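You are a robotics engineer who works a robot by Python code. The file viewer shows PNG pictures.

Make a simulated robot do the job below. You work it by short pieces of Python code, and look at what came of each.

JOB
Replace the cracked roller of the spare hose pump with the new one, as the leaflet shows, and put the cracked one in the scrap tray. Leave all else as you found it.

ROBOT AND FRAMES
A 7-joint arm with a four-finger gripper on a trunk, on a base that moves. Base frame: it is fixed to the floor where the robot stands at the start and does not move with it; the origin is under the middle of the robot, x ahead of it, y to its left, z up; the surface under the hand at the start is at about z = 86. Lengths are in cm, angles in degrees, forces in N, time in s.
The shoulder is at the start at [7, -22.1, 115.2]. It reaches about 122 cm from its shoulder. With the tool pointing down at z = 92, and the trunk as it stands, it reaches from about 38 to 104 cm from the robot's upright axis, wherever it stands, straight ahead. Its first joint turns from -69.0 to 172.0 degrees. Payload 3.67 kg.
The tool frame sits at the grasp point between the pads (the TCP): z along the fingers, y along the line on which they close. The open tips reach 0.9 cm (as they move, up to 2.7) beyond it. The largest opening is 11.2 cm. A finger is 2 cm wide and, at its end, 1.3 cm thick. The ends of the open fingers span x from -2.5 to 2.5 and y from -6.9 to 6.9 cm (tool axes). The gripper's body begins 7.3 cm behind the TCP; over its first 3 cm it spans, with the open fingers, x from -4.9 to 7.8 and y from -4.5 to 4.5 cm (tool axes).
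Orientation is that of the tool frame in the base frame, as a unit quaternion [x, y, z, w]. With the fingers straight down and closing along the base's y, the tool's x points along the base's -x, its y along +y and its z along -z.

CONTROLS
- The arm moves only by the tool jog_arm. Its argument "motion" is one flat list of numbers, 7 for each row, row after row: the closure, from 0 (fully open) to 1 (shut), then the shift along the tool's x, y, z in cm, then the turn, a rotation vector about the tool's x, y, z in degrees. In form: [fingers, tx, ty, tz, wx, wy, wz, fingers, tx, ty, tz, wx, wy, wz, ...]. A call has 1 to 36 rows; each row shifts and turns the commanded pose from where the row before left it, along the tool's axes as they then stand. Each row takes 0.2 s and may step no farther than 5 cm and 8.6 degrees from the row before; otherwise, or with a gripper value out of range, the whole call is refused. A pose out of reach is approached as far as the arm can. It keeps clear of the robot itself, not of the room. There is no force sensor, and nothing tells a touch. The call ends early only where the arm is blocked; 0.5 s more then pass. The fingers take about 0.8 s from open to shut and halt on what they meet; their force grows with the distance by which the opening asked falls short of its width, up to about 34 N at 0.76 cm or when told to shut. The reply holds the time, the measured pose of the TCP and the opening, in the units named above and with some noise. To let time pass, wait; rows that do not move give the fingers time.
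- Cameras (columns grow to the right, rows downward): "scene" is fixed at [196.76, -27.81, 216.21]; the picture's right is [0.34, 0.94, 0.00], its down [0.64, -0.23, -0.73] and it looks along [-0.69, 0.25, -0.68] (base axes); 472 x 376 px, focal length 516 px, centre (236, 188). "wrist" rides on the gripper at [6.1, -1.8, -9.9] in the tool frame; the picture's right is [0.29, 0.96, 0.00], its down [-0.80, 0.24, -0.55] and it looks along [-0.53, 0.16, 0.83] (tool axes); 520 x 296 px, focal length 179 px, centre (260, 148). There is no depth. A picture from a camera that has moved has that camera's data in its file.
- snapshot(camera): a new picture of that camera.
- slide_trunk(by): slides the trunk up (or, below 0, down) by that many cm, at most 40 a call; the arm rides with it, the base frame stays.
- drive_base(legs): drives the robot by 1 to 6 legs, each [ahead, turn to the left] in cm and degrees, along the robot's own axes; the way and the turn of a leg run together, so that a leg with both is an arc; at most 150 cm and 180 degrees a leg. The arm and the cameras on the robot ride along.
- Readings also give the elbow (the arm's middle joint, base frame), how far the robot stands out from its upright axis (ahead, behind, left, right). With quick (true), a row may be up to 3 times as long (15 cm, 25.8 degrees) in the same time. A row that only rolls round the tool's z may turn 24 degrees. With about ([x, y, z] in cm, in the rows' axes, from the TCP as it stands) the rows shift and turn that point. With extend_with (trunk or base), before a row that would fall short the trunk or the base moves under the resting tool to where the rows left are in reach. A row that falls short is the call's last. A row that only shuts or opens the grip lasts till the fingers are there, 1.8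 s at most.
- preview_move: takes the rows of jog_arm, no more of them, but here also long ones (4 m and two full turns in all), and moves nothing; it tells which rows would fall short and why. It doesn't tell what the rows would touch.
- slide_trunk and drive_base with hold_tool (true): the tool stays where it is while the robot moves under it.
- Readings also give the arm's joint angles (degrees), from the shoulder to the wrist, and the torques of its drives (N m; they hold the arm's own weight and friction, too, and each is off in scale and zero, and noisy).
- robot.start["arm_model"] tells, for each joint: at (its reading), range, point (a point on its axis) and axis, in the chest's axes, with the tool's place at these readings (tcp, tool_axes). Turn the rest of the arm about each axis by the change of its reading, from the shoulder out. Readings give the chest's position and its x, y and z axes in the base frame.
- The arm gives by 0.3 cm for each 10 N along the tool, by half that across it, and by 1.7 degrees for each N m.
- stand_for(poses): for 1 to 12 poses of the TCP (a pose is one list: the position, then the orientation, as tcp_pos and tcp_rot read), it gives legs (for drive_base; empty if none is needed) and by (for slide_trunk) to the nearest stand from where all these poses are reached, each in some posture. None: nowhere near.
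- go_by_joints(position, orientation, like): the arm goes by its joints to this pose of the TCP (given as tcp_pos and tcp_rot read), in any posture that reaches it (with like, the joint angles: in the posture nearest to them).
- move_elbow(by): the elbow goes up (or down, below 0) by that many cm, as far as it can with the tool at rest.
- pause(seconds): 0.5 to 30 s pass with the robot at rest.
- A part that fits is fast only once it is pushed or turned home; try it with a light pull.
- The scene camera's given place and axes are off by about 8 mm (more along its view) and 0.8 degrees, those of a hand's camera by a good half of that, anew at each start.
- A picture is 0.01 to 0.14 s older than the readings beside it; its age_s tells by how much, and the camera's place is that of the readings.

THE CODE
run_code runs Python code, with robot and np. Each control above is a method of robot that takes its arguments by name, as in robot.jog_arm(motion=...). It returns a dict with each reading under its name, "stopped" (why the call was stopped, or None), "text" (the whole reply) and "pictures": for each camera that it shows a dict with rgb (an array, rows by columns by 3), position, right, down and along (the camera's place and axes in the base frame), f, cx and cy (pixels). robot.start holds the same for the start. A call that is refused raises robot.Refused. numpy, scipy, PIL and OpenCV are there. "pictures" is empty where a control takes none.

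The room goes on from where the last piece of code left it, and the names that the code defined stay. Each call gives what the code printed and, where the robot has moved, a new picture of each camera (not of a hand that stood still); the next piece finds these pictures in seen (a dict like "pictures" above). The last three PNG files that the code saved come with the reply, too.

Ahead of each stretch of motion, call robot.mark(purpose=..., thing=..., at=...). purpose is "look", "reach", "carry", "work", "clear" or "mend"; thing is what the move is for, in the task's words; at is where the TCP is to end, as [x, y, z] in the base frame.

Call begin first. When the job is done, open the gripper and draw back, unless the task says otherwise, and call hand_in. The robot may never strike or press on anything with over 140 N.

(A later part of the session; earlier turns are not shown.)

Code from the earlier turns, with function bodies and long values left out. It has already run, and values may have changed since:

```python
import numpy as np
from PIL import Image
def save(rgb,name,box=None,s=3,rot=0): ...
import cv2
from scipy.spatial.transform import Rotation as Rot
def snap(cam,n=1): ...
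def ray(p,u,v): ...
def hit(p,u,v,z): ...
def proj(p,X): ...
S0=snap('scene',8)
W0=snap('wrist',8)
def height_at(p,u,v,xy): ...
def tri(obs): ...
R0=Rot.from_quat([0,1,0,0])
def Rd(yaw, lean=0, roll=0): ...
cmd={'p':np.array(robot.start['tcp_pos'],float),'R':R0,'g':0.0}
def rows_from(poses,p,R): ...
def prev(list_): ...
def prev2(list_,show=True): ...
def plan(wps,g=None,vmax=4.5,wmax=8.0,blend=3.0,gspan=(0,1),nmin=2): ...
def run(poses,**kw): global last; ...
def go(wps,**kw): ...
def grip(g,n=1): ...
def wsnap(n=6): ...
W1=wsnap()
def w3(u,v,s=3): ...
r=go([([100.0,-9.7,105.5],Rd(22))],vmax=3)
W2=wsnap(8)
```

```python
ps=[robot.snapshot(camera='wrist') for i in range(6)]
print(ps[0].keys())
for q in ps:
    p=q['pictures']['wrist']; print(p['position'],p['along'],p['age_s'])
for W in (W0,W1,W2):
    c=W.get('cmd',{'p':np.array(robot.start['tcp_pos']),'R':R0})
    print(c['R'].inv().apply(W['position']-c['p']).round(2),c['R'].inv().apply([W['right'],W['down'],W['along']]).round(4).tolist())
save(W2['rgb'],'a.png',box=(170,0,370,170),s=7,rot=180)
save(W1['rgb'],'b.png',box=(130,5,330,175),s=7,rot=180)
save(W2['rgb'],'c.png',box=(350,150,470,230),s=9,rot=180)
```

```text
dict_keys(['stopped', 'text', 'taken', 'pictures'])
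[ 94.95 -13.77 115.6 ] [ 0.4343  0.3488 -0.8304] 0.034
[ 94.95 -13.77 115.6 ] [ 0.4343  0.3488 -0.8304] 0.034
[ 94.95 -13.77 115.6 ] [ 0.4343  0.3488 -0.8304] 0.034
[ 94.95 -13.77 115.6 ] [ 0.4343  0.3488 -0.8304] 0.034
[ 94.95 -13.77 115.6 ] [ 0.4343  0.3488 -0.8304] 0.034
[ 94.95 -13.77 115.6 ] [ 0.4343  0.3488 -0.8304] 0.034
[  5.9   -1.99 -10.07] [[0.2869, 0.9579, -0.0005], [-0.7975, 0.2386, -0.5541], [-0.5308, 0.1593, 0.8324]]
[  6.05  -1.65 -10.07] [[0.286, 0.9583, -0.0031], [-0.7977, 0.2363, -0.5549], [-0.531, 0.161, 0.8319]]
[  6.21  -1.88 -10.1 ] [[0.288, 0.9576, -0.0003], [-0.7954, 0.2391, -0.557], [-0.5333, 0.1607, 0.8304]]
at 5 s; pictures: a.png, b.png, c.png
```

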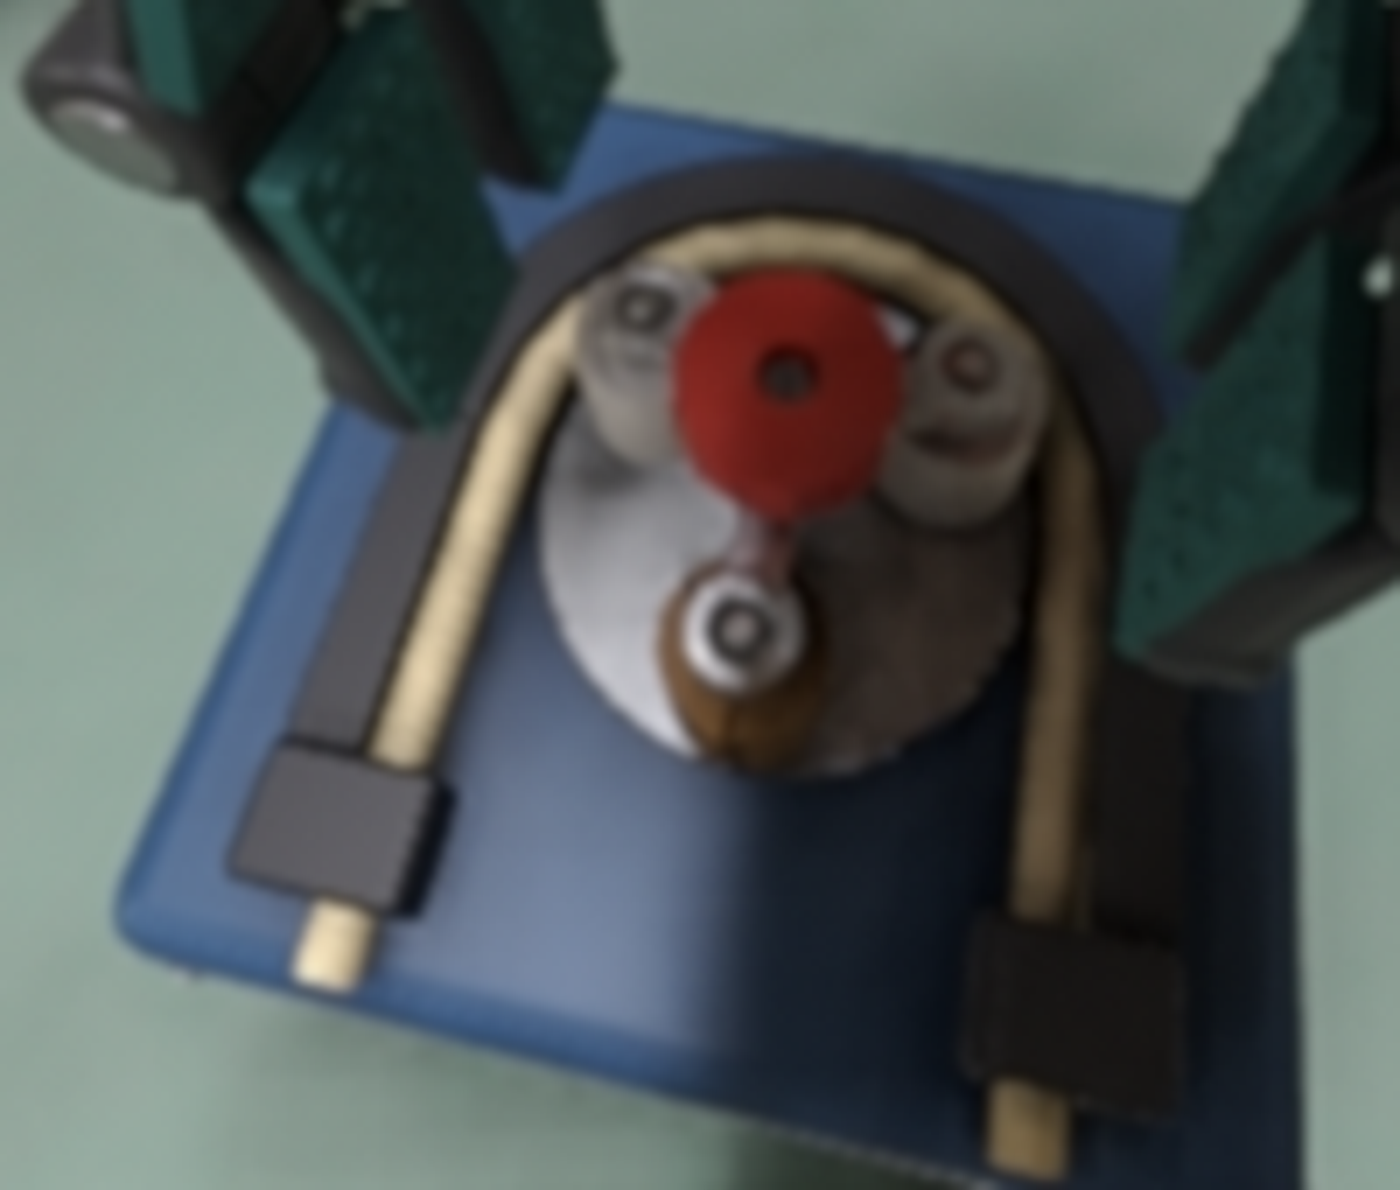

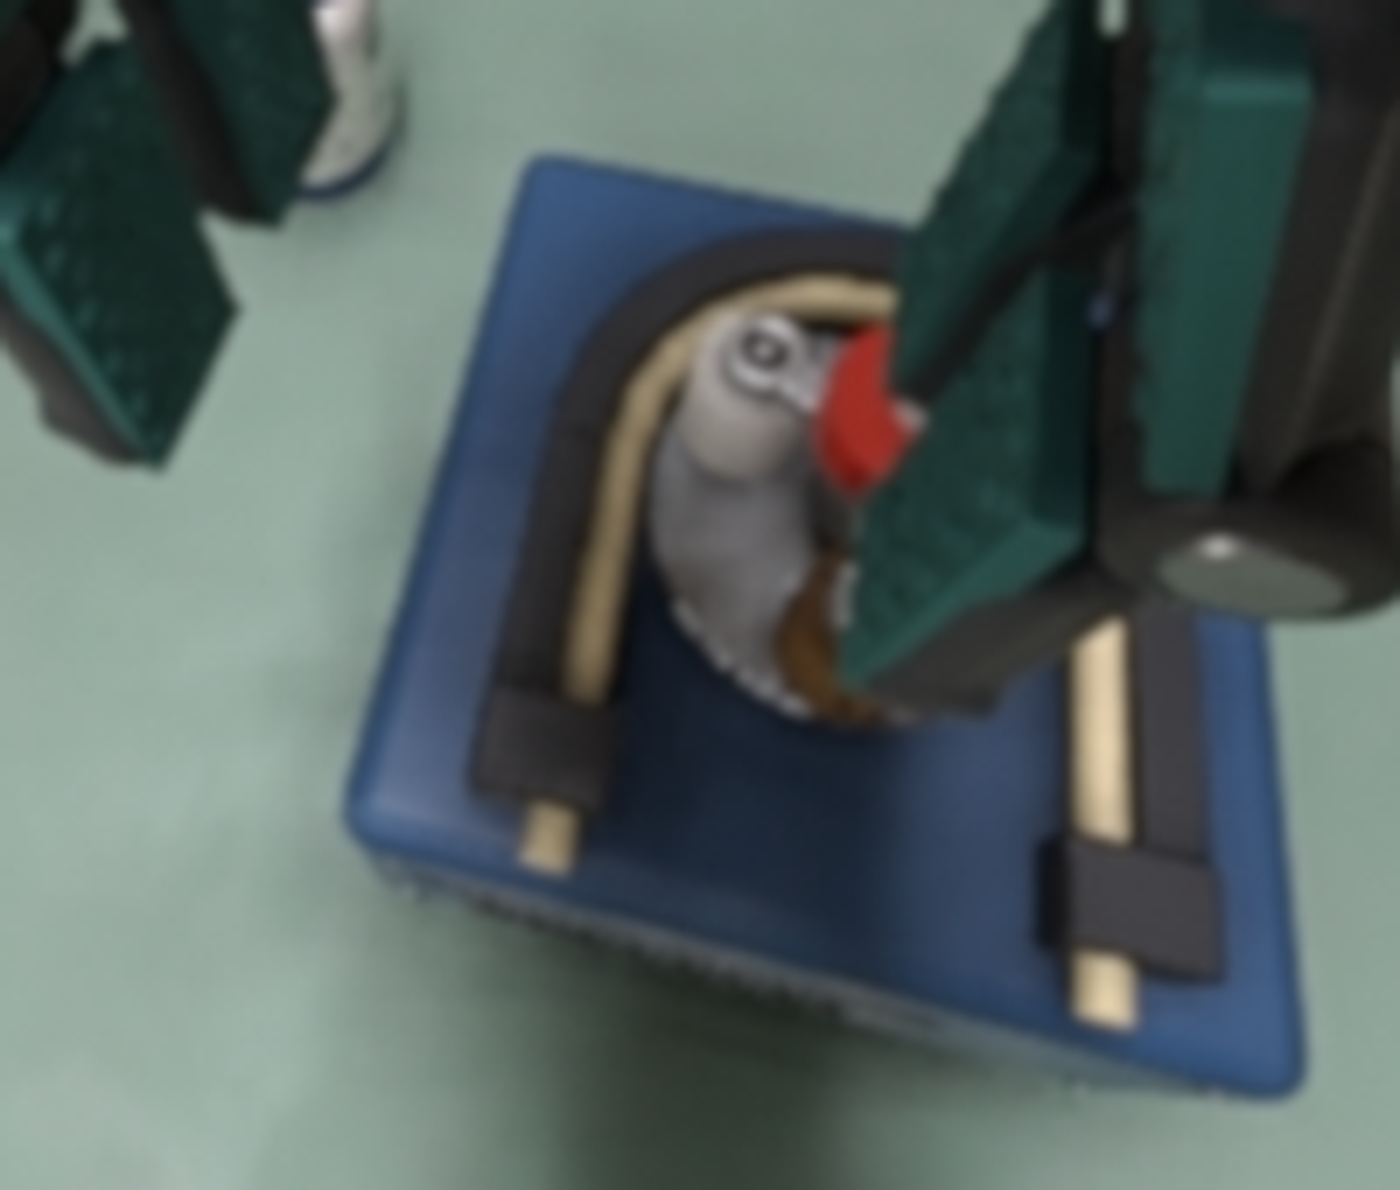

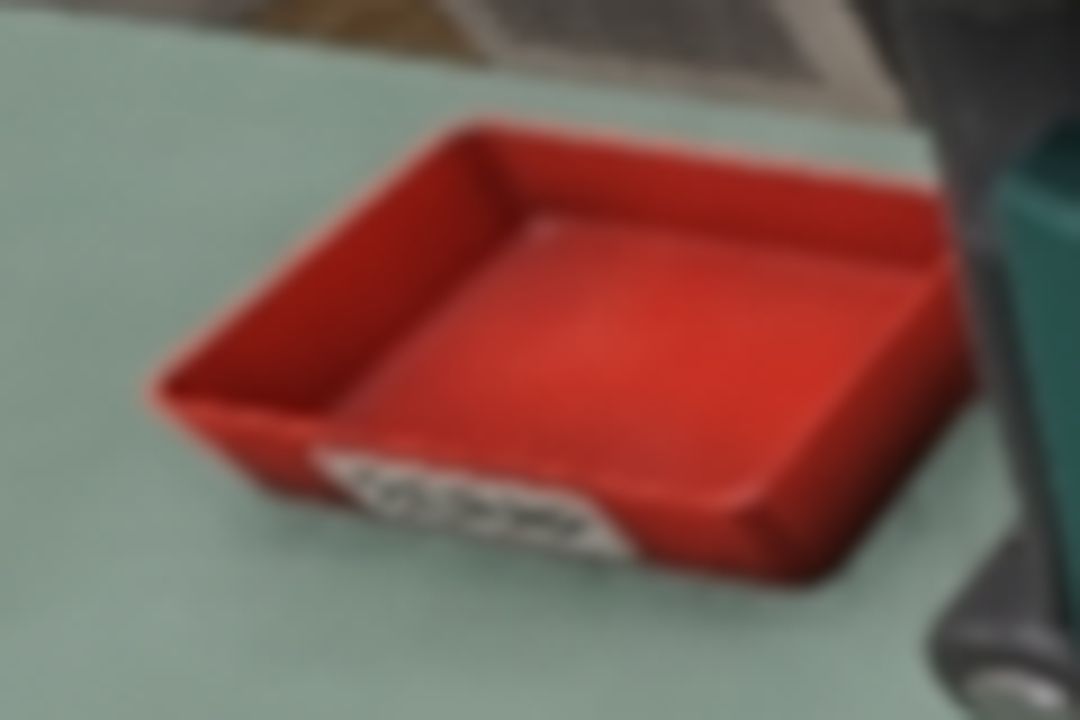

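```python
from scipy.optimize import least_squares
M0=np.array([6.1,-1.8,-9.9]); A0=np.array([[0.2869,0.9579,-0.0005],[-0.7975,0.2386,-0.5541],[-0.5308,0.1593,0.8324]])
W0['cmd']={'p':np.array(robot.start['tcp_pos']),'R':R0,'g':0}
def toolcam(m):
    A=Rot.from_rotvec(np.radians(m[3:6])).apply(A0)
    return dict(position=M0+m[:3],right=A[0],down=A[1],along=A[2],f=179.1,cx=260.,cy=148.)
def wcam(W,m=None,d=np.zeros(6)):
    m=MM if m is None else m
    t=toolcam(m); R=Rot.from_rotvec(np.radians(d[3:]))*W['cmd']['R']; p=W['cmd']['p']+d[:3]
    return dict(position=p+R.apply(t['position']),right=R.apply(t['right']),down=R.apply(t['down']),along=R.apply(t['along']),f=179.1,cx=260.,cy=148.,rgb=W['rgb'])
def scam(s):
    R=Rot.from_rotvec(np.radians(s[3:6]))
    return dict(position=S0['position']+s[:3],right=R.apply(S0['right']),down=R.apply(S0['down']),along=R.apply(S0['along']),f=516.5,cx=236.,cy=188.)
def cr(box,s): return lambda x,y:(box[2]-x/s,box[3]-y/s)
c8=cr((170,50,350,200),8); c2=cr((170,0,370,170),7); c1=cr((130,5,330,175),7); ct=cr((350,150,470,230),9)
s16=lambda x,y:(150+x/16,225+y/16); s9=lambda x,y:(130+x/9,210+y/9); s3=lambda x,y:(x/3,y/3)
tips=[] # (key, x, side, gap, uv)
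for x,uv in zip((2.5,.5,-.5,-2.5),[(345,738),(435,550),(478,462),(549,318)]): tips.append(('a',x,1,6.67,c8(*uv)))
for x,uv in zip((2.5,.5,-.5,-2.5),[(1116,988),(1143,760),(1170,650),(1193,480)]): tips.append(('a',x,-1,6.67,c8(*uv)))
for x,uv in zip((2.5,.5,-.5,-2.5),[(530,510),(574,440),(598,405),(632,352)]): tips.append(('o',x,1,11.21,w3(*uv)))
for x,uv in zip((2.5,.5,-.5,-2.5),[(1072,677),(1070,578),(1072,530),(1072,457)]): tips.append(('o',x,-1,11.21,w3(*uv)))
OBS={
 'pinL':[('W1',c1(763,349)),('W2',c2(645,308)),('S',s16(728,372))],
 'pinR':[('W2',c2(968,363)),('S',s16(535,518))],
 'pinC':[('W2',c2(740,629)),('S',s16(480,318))],
 'cap':[('W2',c2(788,372)),('S',s16(575,348))],
 'hoseL':[('W1',c1(546,868)),('W2',c2(327,985)),('S',s16(497,150))],
 'hoseR':[('W1',c1(1105,1025)),('W2',c2(1026,1172)),('S',s16(142,410))],
 'blkR1':[('W1',c1(1222,983)),('W2',c2(1185,1118))],
 'blkR2':[('W1',c1(1068,838)),('W2',c2(980,912))],
 'blkL1':[('W1',c1(470,785)),('W2',c2(226,870))],
 'blkL2':[('W1',c1(493,682)),('W2',c2(280,738))],
 'trayA':[('W1',w3(373,340)),('W2',ct(148,392)),('S',s3(920,643))],
 'trayB':[('W1',w3(450,258)),('W2',ct(472,118)),('W0',w3(790,280)),('S',s3(997,685))],
 'trayC':[('W0',w3(918,268)),('S',s3(905,765))],
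 'trayD':[('W0',w3(948,322)),('W2',ct(735,517)),('S',s3(830,715))],
 'stand':[('W1',w3(205,568)),('S',s3(803,577))],
 'card':[('W0',w3(927,720)),('S',s3(684,523))],
 'leaf':[('W0',w3(908,340)),('S',s3(785,392))],
}
WS={'W0':W0,'W1':W1,'W2':W2}
def bundle(show=True):
    global MM,SS,PT,TZ,DW
    names=list(OBS); wn=list(WS); tk=sorted(set(t[0] for t in tips))
    X0=[tri([((scam(np.zeros(6)) if c=='S' else wcam(WS[c],np.zeros(6))),*uv) for c,uv in OBS[n]]) for n in names]
    def un(x):
        m=x[:6];s=x[6:12];k=12
        tz=dict(zip(tk,x[k:k+len(tk)]));k+=len(tk)
        d=dict(zip(wn,x[k:k+6*len(wn)].reshape(-1,6)));k+=6*len(wn)
        return m,s,tz,d,dict(zip(names,x[k:].reshape(-1,3)))
    def res(x):
        m,s,tz,d,X=un(x); r=[m[:3]/0.45,m[3:]/0.45,s[:3]/1.0,s[3:]/0.8,[(tz['o']-0.9)/0.07]]
        cams={n:wcam(WS[n],m,d[n]) for n in wn}; cams['S']=scam(s); tc=toolcam(m)
        for n in wn: r+=[d[n][:3]/0.06,d[n][3:]/0.15]
        for k,x_,sd,gap,uv in tips: r.append((proj(tc,[x_,sd*gap/2,tz[k]])-uv)/0.7)
        for n in names:
            for c,uv in OBS[n]: r.append((proj(cams[c],X[n])-uv)/(0.5 if c=='S' else 0.5))
        return np.concatenate(r)
    x0=np.r_[np.zeros(12),[2.0]*len(tk),np.zeros(6*len(wn)),np.ravel(X0)]
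    o=least_squares(res,x0,loss='soft_l1')
    MM,SS,TZ,DW,PT=un(o.x)
    sd=np.sqrt(np.diag(np.linalg.inv(o.jac.T@o.jac))); sm,ss,stz,_,sp=un(sd)
    if show:
        print('cost',o.cost,'mount',MM.round(2),sm.round(2),'scene',SS.round(2),'tips',TZ)
        for n in names: print(n,PT[n].round(2),sp[n].round(2),[ (proj(scam(SS) if c=='S' else wcam(WS[c],MM,DW[c]),PT[n])-uv).round(1).tolist() for c,uv in OBS[n]])
        tc=toolcam(MM)
        print([(proj(tc,[x_,sd*gap/2,TZ[k]])-uv).round(1).tolist() for k,x_,sd,gap,uv in tips])
bundle()
```

```text
cost 28.352974632942786 mount [-0.22  0.61  0.32 -0.29 -0.13 -0.64] [0.07 0.08 0.09 0.29 0.34 0.2 ] scene [ 0.04  0.46  0.16 -0.28 -0.65  0.71] tips {'a': np.float64(2.3680786825558022), 'o': np.float64(0.8945696541400266)}
pinL [100.36  -6.16  98.34] [0.12 0.13 0.24] [[-0.0, -0.6], [-0.0, 0.3], [0.2, -0.1]]
pinR [102.58 -10.43  98.44] [0.14 0.12 0.25] [[-0.1, -0.0], [0.2, -0.1]]
pinC [ 97.7  -10.25  98.45] [0.1  0.11 0.31] [[0.0, 0.0], [-0.1, 0.0]]
cap [100.28  -8.95 100.04] [0.12 0.12 0.26] [[-0.0, -0.0], [0.2, -0.1]]
hoseL [91.39 -8.48 95.66] [0.09 0.12 0.3 ] [[-0.0, -0.0], [0.0, 0.0], [-0.2, 0.1]]
hoseR [ 95.51 -16.48  95.82] [0.09 0.13 0.3 ] [[0.1, 0.2], [-0.0, -0.1], [-0.3, -0.0]]
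blkR1 [ 97.17 -17.63  95.95] [0.13 0.18 0.52] [[-0.2, -0.6], [0.2, 0.4]]
blkR2 [ 97.22 -14.49  96.98] [0.12 0.13 0.43] [[0.2, 1.1], [-0.1, -0.5]]
blkL1 [91.48 -6.68 96.37] [0.09 0.13 0.31] [[0.1, 0.8], [-0.1, -0.4]]
blkL2 [92.94 -5.93 96.36] [0.08 0.14 0.31] [[0.0, 0.1], [-0.0, -0.1]]
trayA [90.66 35.28 88.96] [0.23 0.34 0.31] [[0.1, -0.0], [-0.2, 0.0], [0.0, -0.7]]
trayB [100.08  40.18  88.87] [0.23 0.31 0.33] [[0.0, -0.1], [0.3, 0.1], [-0.1, 0.0], [0.0, 1.5]]
trayC [106.41  26.27  88.92] [0.29 0.3  0.34] [[-0.2, -0.1], [0.2, -0.0]]
trayD [97.26 21.54 88.74] [0.2  0.26 0.27] [[-0.2, -2.9], [-0.0, 0.3], [0.1, -0.1]]
stand [73.62 28.   85.68] [0.35 0.39 0.41] [[0.1, 0.0], [-0.0, 0.2]]
card [59.55 17.53 85.76] [0.21 0.22 0.37] [[0.1, 0.0], [-0.1, -0.0]]
leaf [ 70.46  25.9  112.03] [0.23 0.11 0.22] [[0.1, 0.0], [-0.2, 0.0]]
[[-0.1, -0.9], [-0.4, -0.2], [-0.1, -0.5], [-0.4, 0.7], [0.5, 0.5], [-0.6, 0.9], [0.9, -0.1], [0.3, 1.2], [0.2, -1.0], [-0.5, -0.0], [0.8, -1.0], [0.1, 0.3], [0.5, -0.2], [-0.5, 0.7], [-0.0, -0.7], [-0.3, 0.4]]
at 5 s; pictures: none, as the robot has not moved
```

```python
from PIL import ImageDraw
def circ(c,r,z=None,n=60):
    t=np.linspace(0,2*np.pi,n); z=c[2] if z is None else z
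    return np.c_[c[0]+r*np.cos(t),c[1]+r*np.sin(t),np.full(n,z)]
def overlay(cam,rgb,curves,box,s,name,rot=True,gamma=1.0,sharp=0):
    a=np.asarray(rgb,np.float32)
    if sharp: a=a+sharp*(a-cv2.GaussianBlur(a,(0,0),1.3))
    a=255*(np.clip(a,0,255)/255)**gamma
    im=Image.fromarray(a.astype(np.uint8)).crop(box); im=im.resize((im.width*s,im.height*s),Image.BICUBIC)
    d=ImageDraw.Draw(im)
    for X,col in curves:
        uv=(proj(cam,X)-box[:2])*s
        if uv.ndim==1: d.ellipse([uv[0]-3,uv[1]-3,uv[0]+3,uv[1]+3],outline=col)
        else: d.line([tuple(x) for x in uv],fill=col,width=1)
    if rot: im=im.rotate(180)
    im.save(name)
C2=wcam(W2,MM,DW['W2']); C1=wcam(W1,MM,DW['W1']); CS=scam(SS)
ctr=np.array([100.25,-8.95])
cur=[(circ(ctr,1.5,100.04),'cyan'),(circ(ctr,1.5,99.0),'yellow'),(circ(ctr,4.2,95.0),'lime')]
for n in ('pinL','pinR','pinC'):
    cur+=[(circ(PT[n],0.75,98.4),'cyan'),(circ(PT[n],1.2,97.7),'yellow'),(circ(PT[n],1.2,95.2),'magenta')]
overlay(C2,W2['rgb'],cur,(215,50,305,145),13,'a.png',gamma=0.7,sharp=1)
overlay(C2,W2['rgb'],[],(215,50,305,145),13,'b.png',gamma=0.7,sharp=1.5)
overlay(CS,S0['rgb'],cur,(168,236,206,274),30,'c.png',rot=False)
```

```text
at 5 s; pictures: a.png, b.png, c.png
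```

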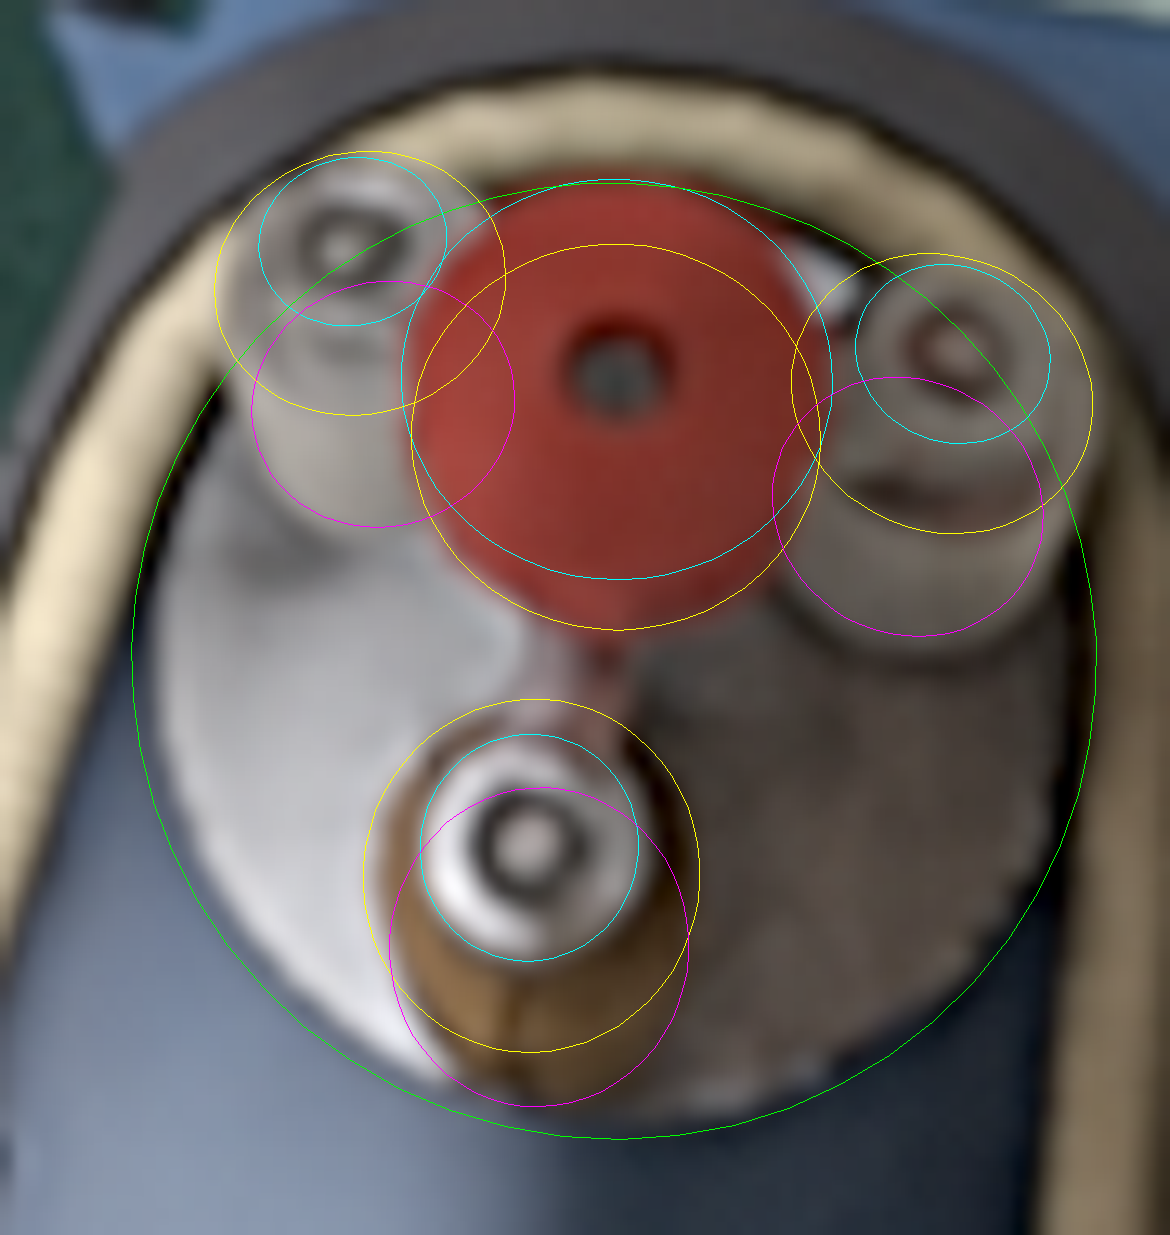

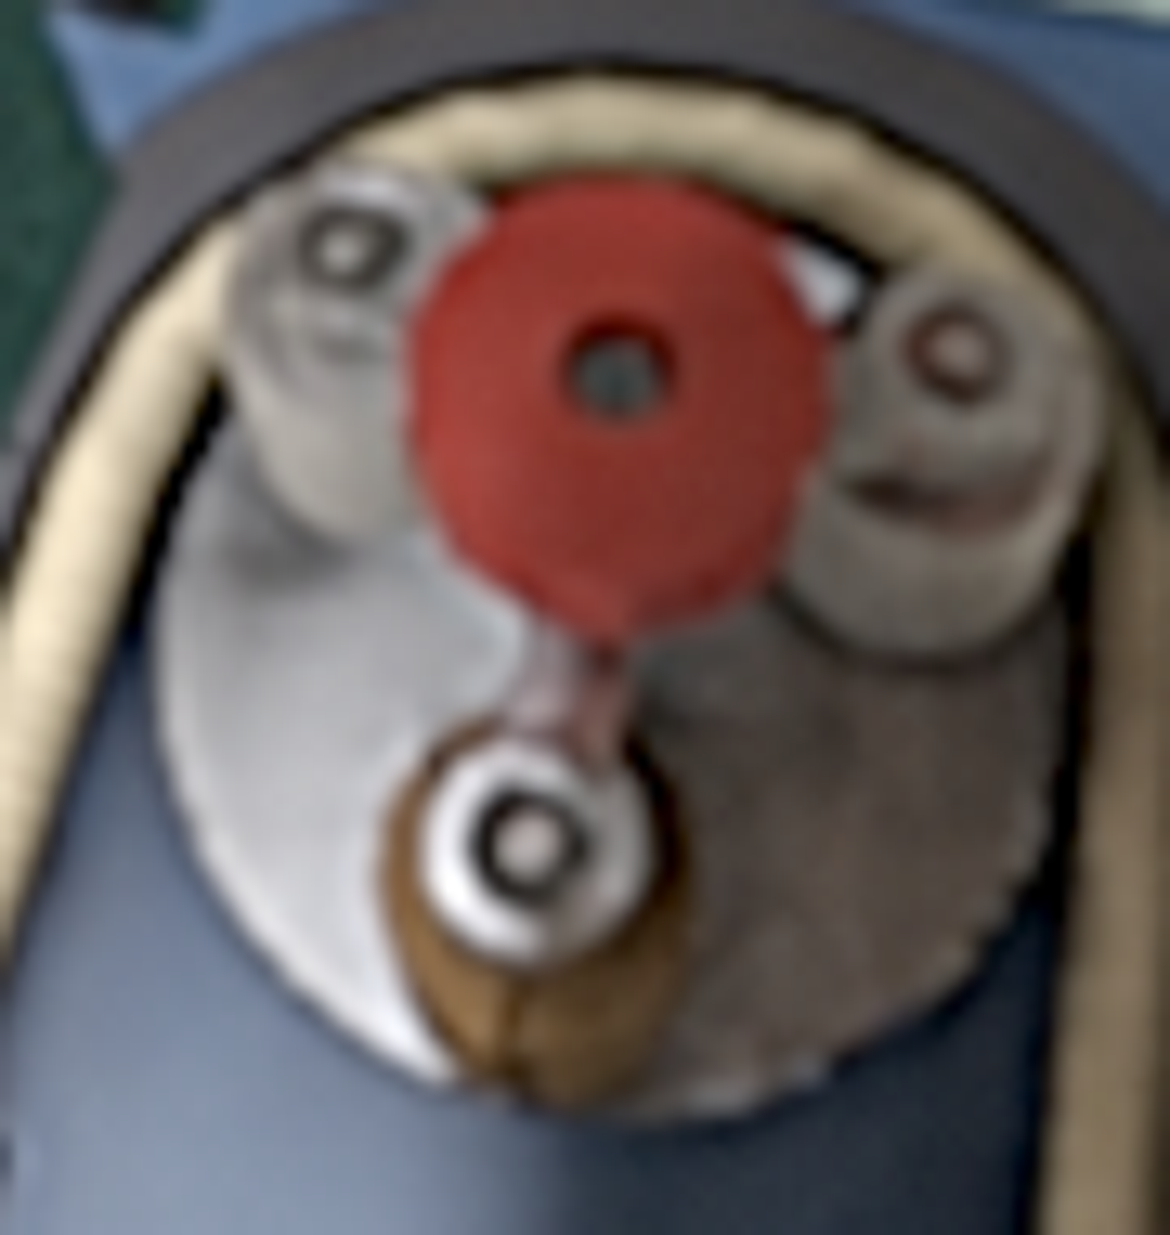

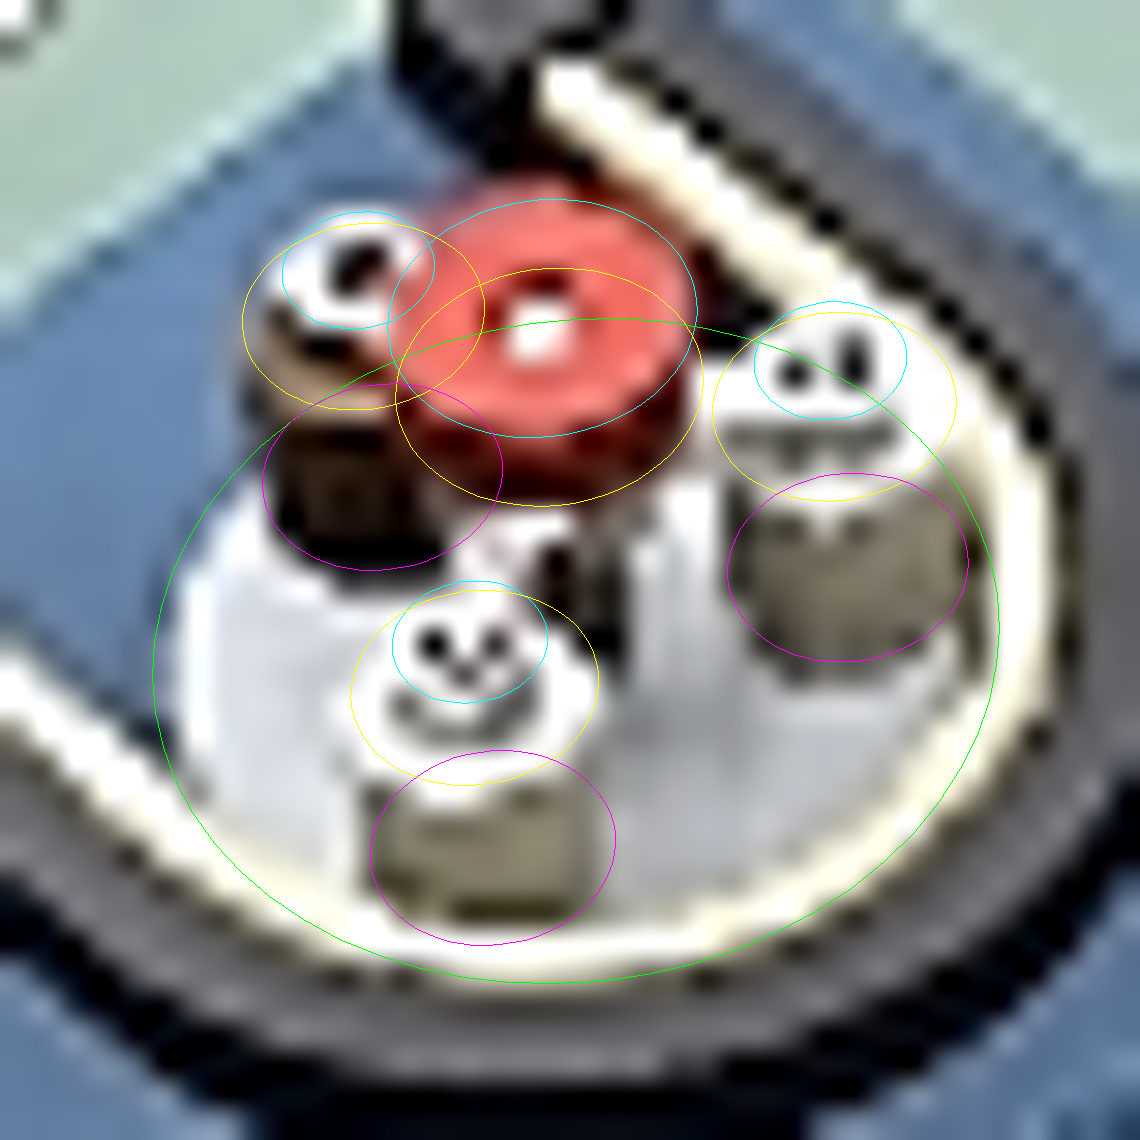

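```python
robot.mark(purpose='reach',thing='red cap of the hose pump',at=[100.25,-8.95,101.85])
r=go([([100.25,-8.95,104],Rd(19)),([100.25,-8.95,101.85],Rd(17))],g=0.6,vmax=1.5,blend=1,gspan=(0,0.7))
W3=wsnap(8); C3=wcam(W3)
def tipz(gap): return 2.7-(5.8-np.sqrt(5.8**2-(gap/2-1.4)**2))
def tipcurves(W,gap):
    c=W['cmd']; out=[]
    for sd in (1,-1):
        for a,b in ((.5,2.5),(-.5,-2.5)):
            out.append((c['p']+c['R'].apply([[a,sd*gap/2,tipz(gap)-2],[a,sd*gap/2,tipz(gap)],[b,sd*gap/2,tipz(gap)],[b,sd*gap/2,tipz(gap)-2]]),'red'))
    return out
overlay(C3,W3['rgb'],cur+tipcurves(W3,r['finger_gap']),(200,65,320,175),10,'a.png',gamma=0.7,sharp=1)
```

```text
t 6.7 rows 4 tcp [100.3, -9.04, 101.88] err [ 0.05 -0.09  0.03] rot err [ 0.24 -0.08  0.14] gap 4.42 stopped None
   q [101.1, 14.0, 75.3, 47.4, 106.1, 88.5, -165.3] tau [55.88, 2.81, 18.23, -4.71, -0.69, -0.09, -0.12]
at 7 s; pictures: scene, wrist, a.png
```

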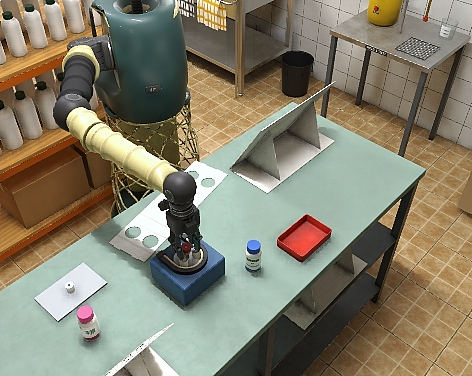

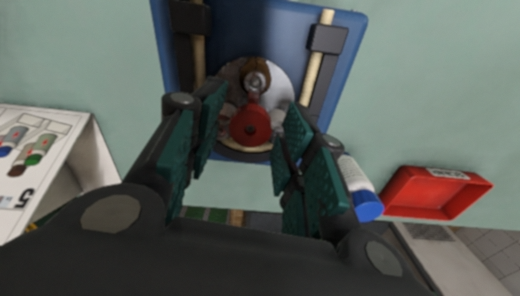

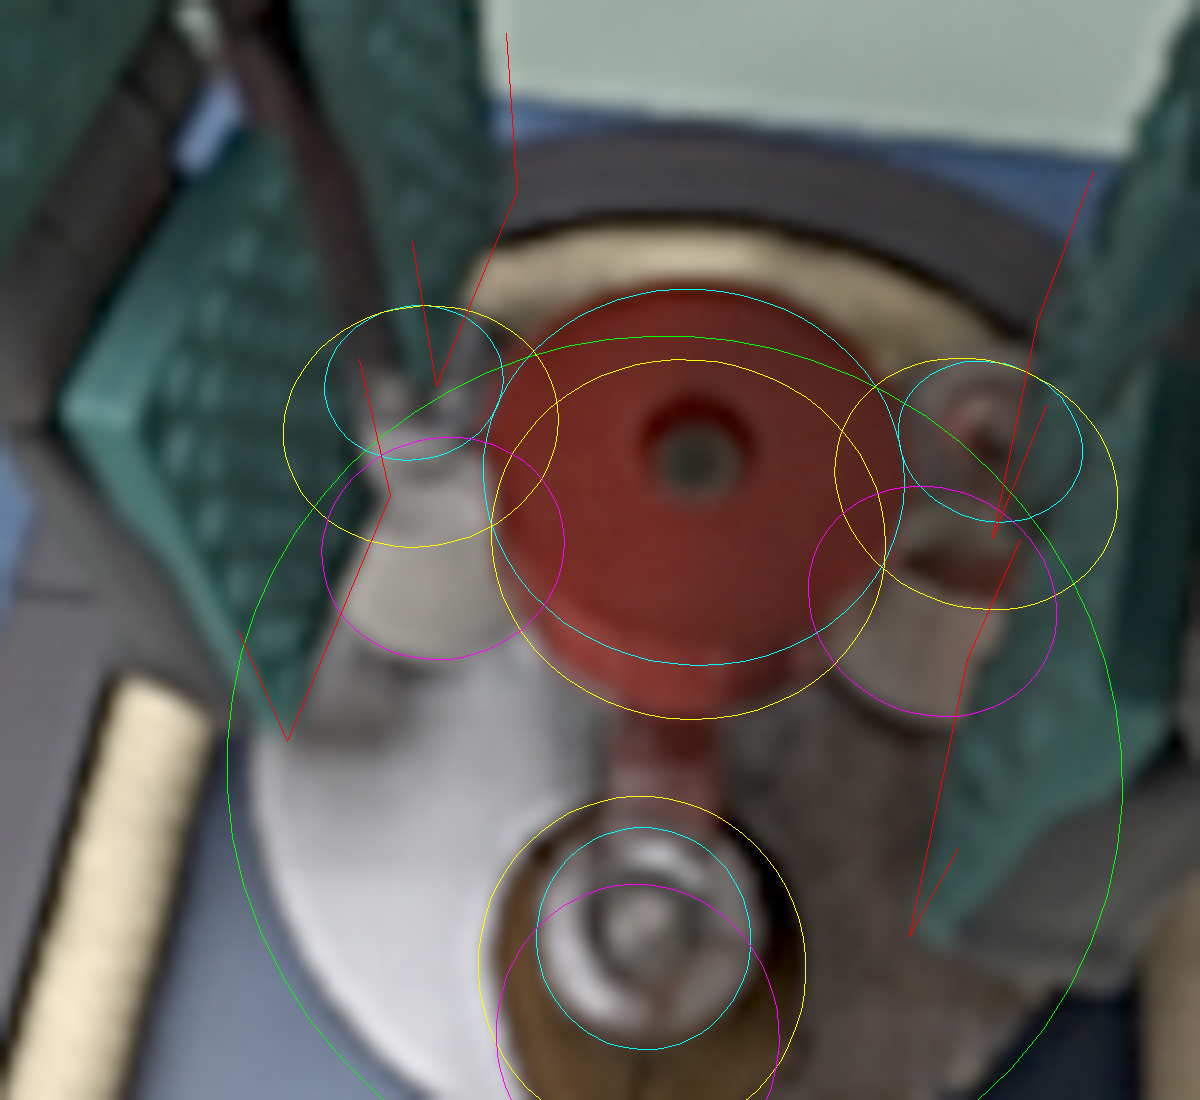

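```python
r=grip(0.85)
W4=wsnap(8); C4=wcam(W4)
overlay(C4,W4['rgb'],cur+tipcurves(W4,r['finger_gap']),(200,65,320,175),10,'a.png',gamma=0.7,sharp=1)
CS=scam(SS)
print('mat',[hit(CS,*s3(u,v),86.0).round(1) for u,v in [(250,788),(321,850),(175,962),(105,897)]],'roller',hit(CS,*s3(208,856),88.4).round(1))
print('card',[hit(CS,*s3(u,v),86).round(1) for u,v in [(328,728),(433,785),(684,523),(590,483)]])
print('pink',hit(CS,*s3(275,1010),86).round(1),'blue',hit(CS,*s3(760,803),86).round(1),'leaflet2 top corner at z=112',hit(CS,*s3(521,970),112).round(1),hit(CS,*s3(315,1127),112).round(1))
```

```text
t 7.5 rows 1 tcp [100.24, -9.03, 101.87] err [-0.01 -0.08  0.02] rot err [ 0.13 -0.1   0.14] gap 2.82 stopped None
   q [101.1, 14.0, 75.3, 47.3, 106.1, 88.6, -165.3] tau [55.04, 2.85, 17.42, -5.58, -0.37, -0.14, -0.15]
mat [array([ 84.1, -39.3,  86. ]), array([ 94.6, -33.5,  86. ]), array([103.1, -48.8,  86. ]), array([ 93.2, -54.7,  86. ])] roller [ 93.5 -44.1  88.4]
card [array([ 78.6, -30.1,  86. ]), array([ 90.2, -20.9,  86. ]), array([59.8, 17.5, 86. ]), array([48.5,  8.5, 86. ])]
pink [111.5 -40.5  86. ] blue [103.9  11.   86. ] leaflet2 top corner at z=112 [131.3 -19.6 112. ] [138.7 -36.5 112. ]
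at 8 s; pictures: scene, wrist, a.png
```

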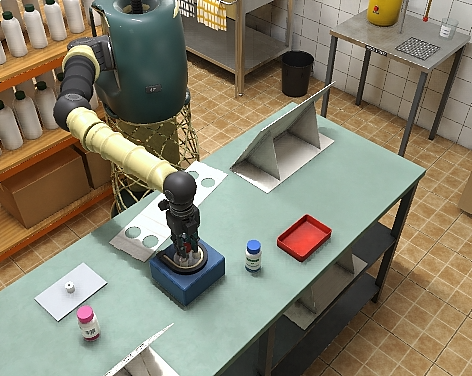

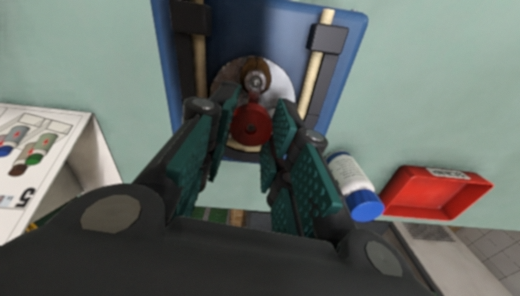

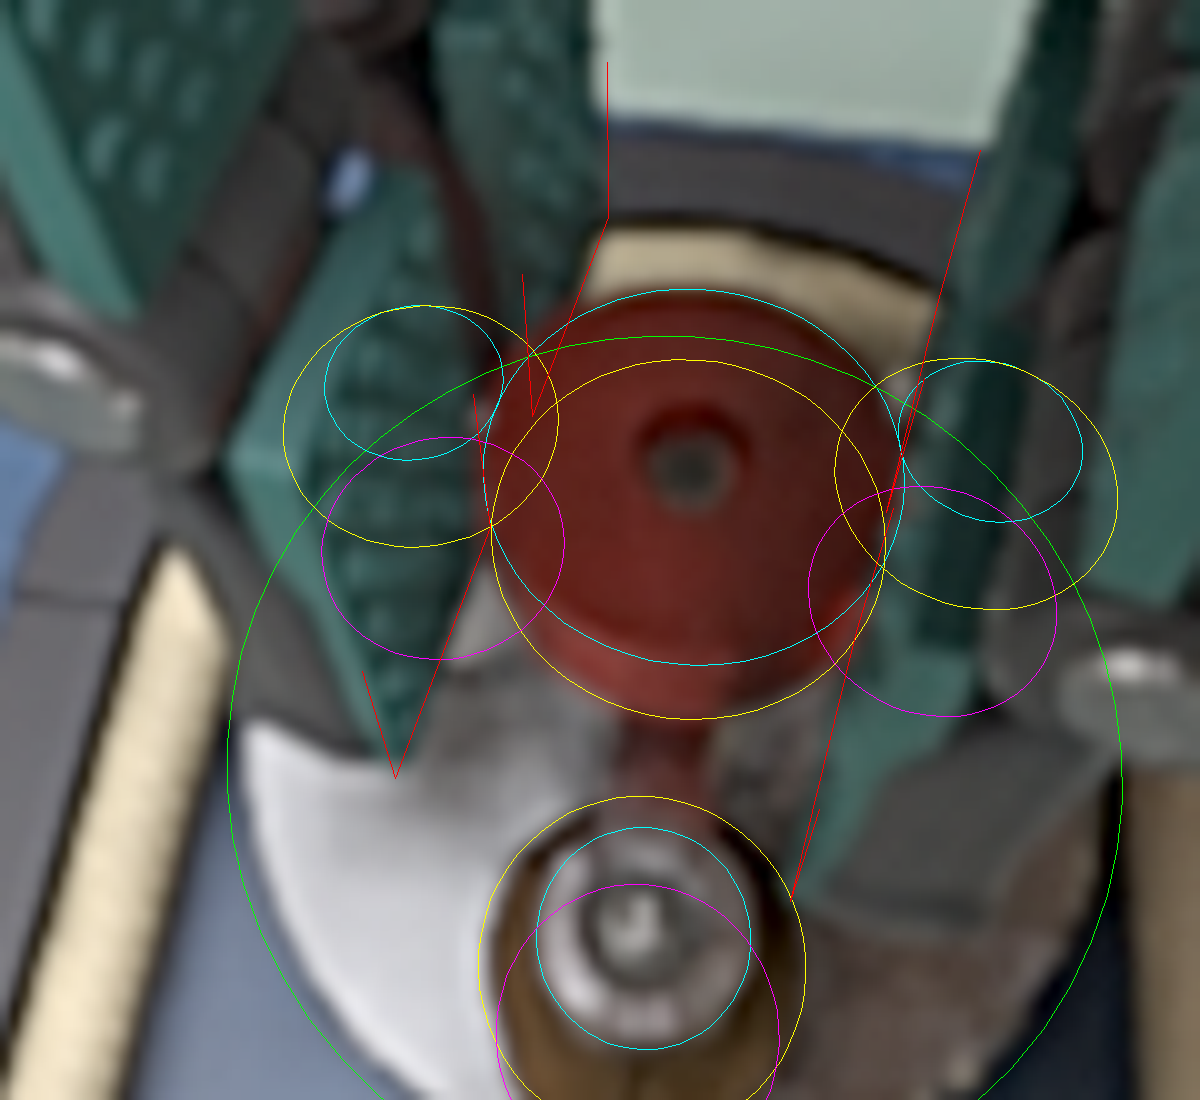

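```python
CAP_HOME=dict(cmd)
robot.mark(purpose='work',thing='red cap: pull it off the shaft',at=[100.25,-8.95,105.3])
r=go([([100.25,-8.95,105.3],Rd(17))],vmax=0.8)
W5=wsnap(8); C5=wcam(W5)
overlay(C5,W5['rgb'],cur[2:],(200,55,320,165),10,'a.png',gamma=0.7,sharp=1)
S5=snap('scene',4)
overlay(CS,S5['rgb'],[],(160,220,215,275),18,'b.png',rot=False)
```

```text
t 9.4 rows 7 tcp [100.46, -9.02, 104.99] err [ 0.21 -0.07 -0.31] rot err [ 0.24 -0.08  0.14] gap 2.82 stopped None
   q [102.9, 13.7, 75.9, 46.4, 106.6, 90.6, -165.8] tau [82.47, 2.52, 27.99, -8.76, -0.42, 0.05, -0.15]
at 10 s; pictures: scene, wrist, a.png, b.png
```

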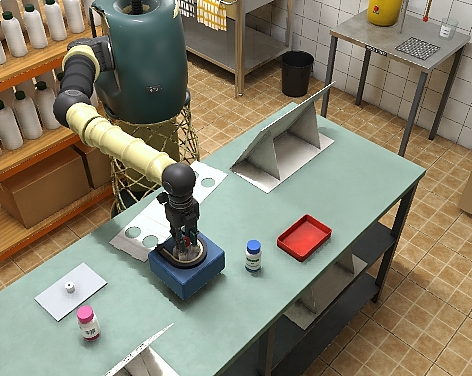

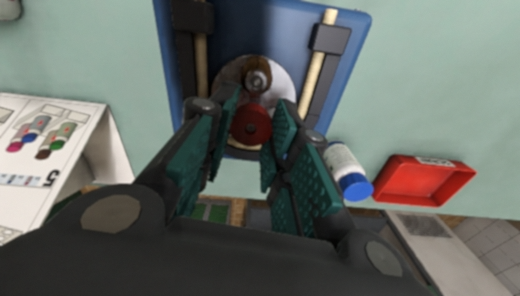

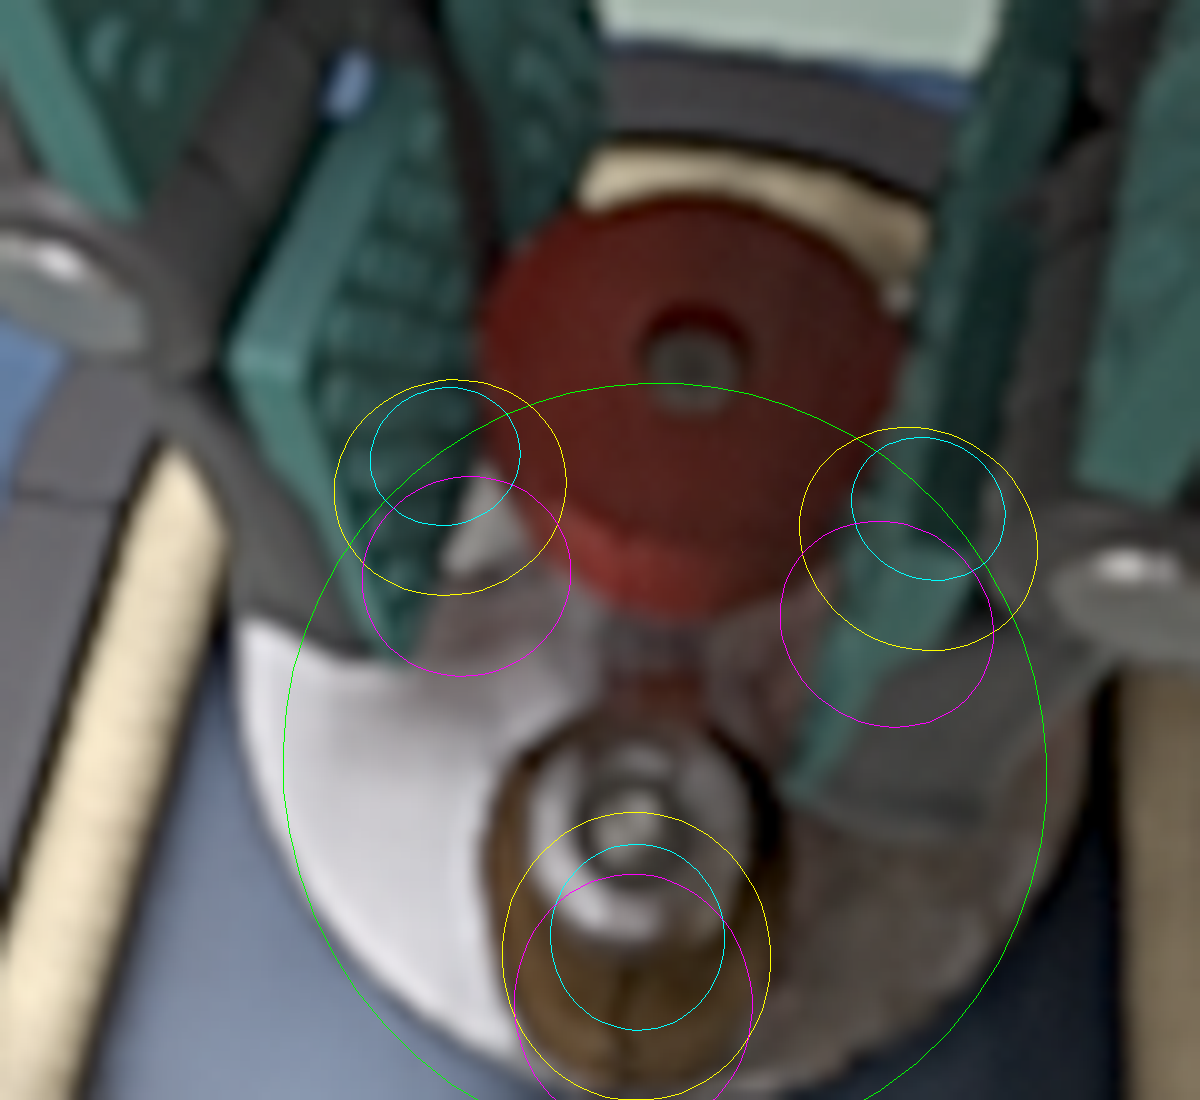

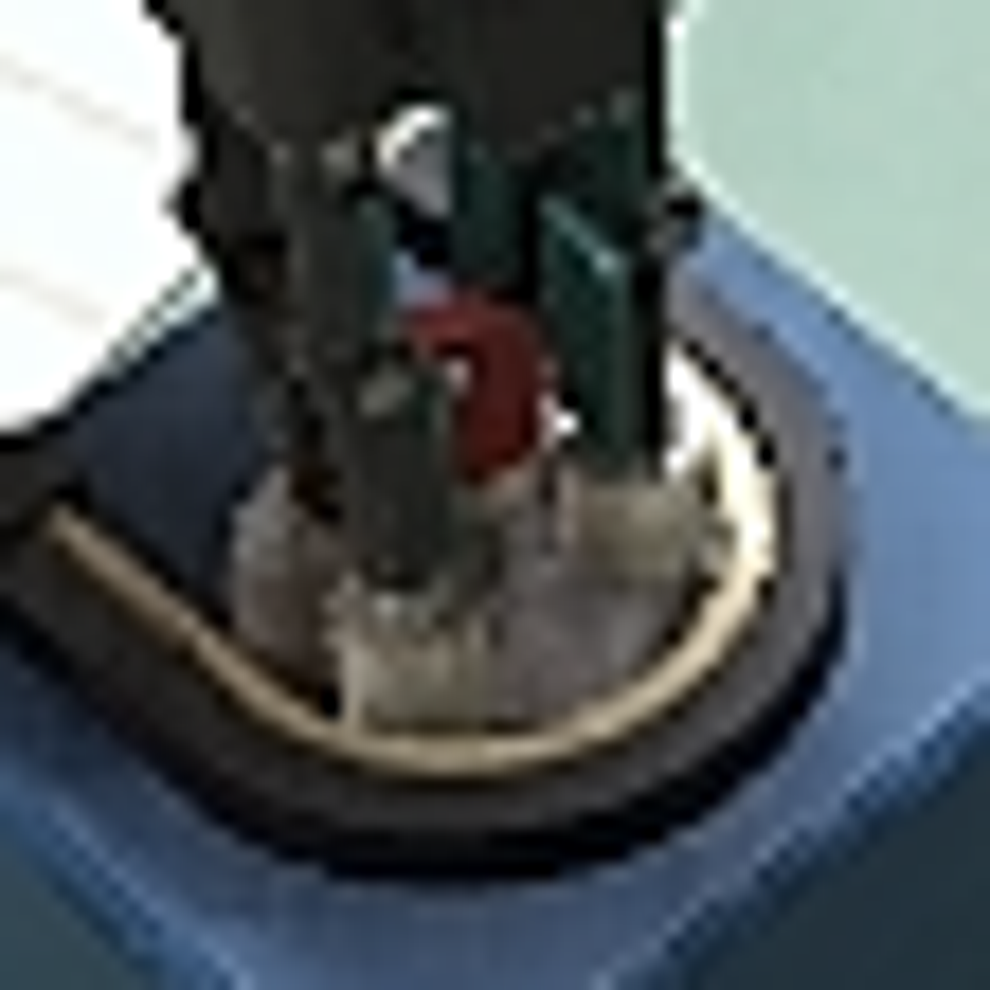

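```python
robot.mark(purpose='mend',thing='hose pump: set it back down, it rose with the cap',at=[100.25,-8.95,101.85])
r=go([([100.25,-8.95,101.85],Rd(17))],vmax=0.8)
W6=wsnap(8); C6=wcam(W6)
overlay(C6,W6['rgb'],cur,(200,65,320,175),10,'a.png',gamma=0.7,sharp=1)
overlay(C6,W0['rgb'],[],(350,0,450,70),14,'b.png',sharp=1.5)
overlay(C6,W0['rgb'],[],(220,20,375,130),9,'c.png',sharp=1.5)
```

```text
t 11.4 rows 7 tcp [100.23, -8.96, 102.1] err [-0.02 -0.01  0.25] rot err [ 0.03 -0.23  0.02] gap 2.82 stopped None
   q [101.3, 14.1, 75.4, 47.6, 105.9, 88.7, -165.1] tau [73.53, 4.81, 24.98, -10.46, -0.69, -0.78, -0.25]
at 11 s; pictures: scene, wrist, a.png, b.png, c.png
```

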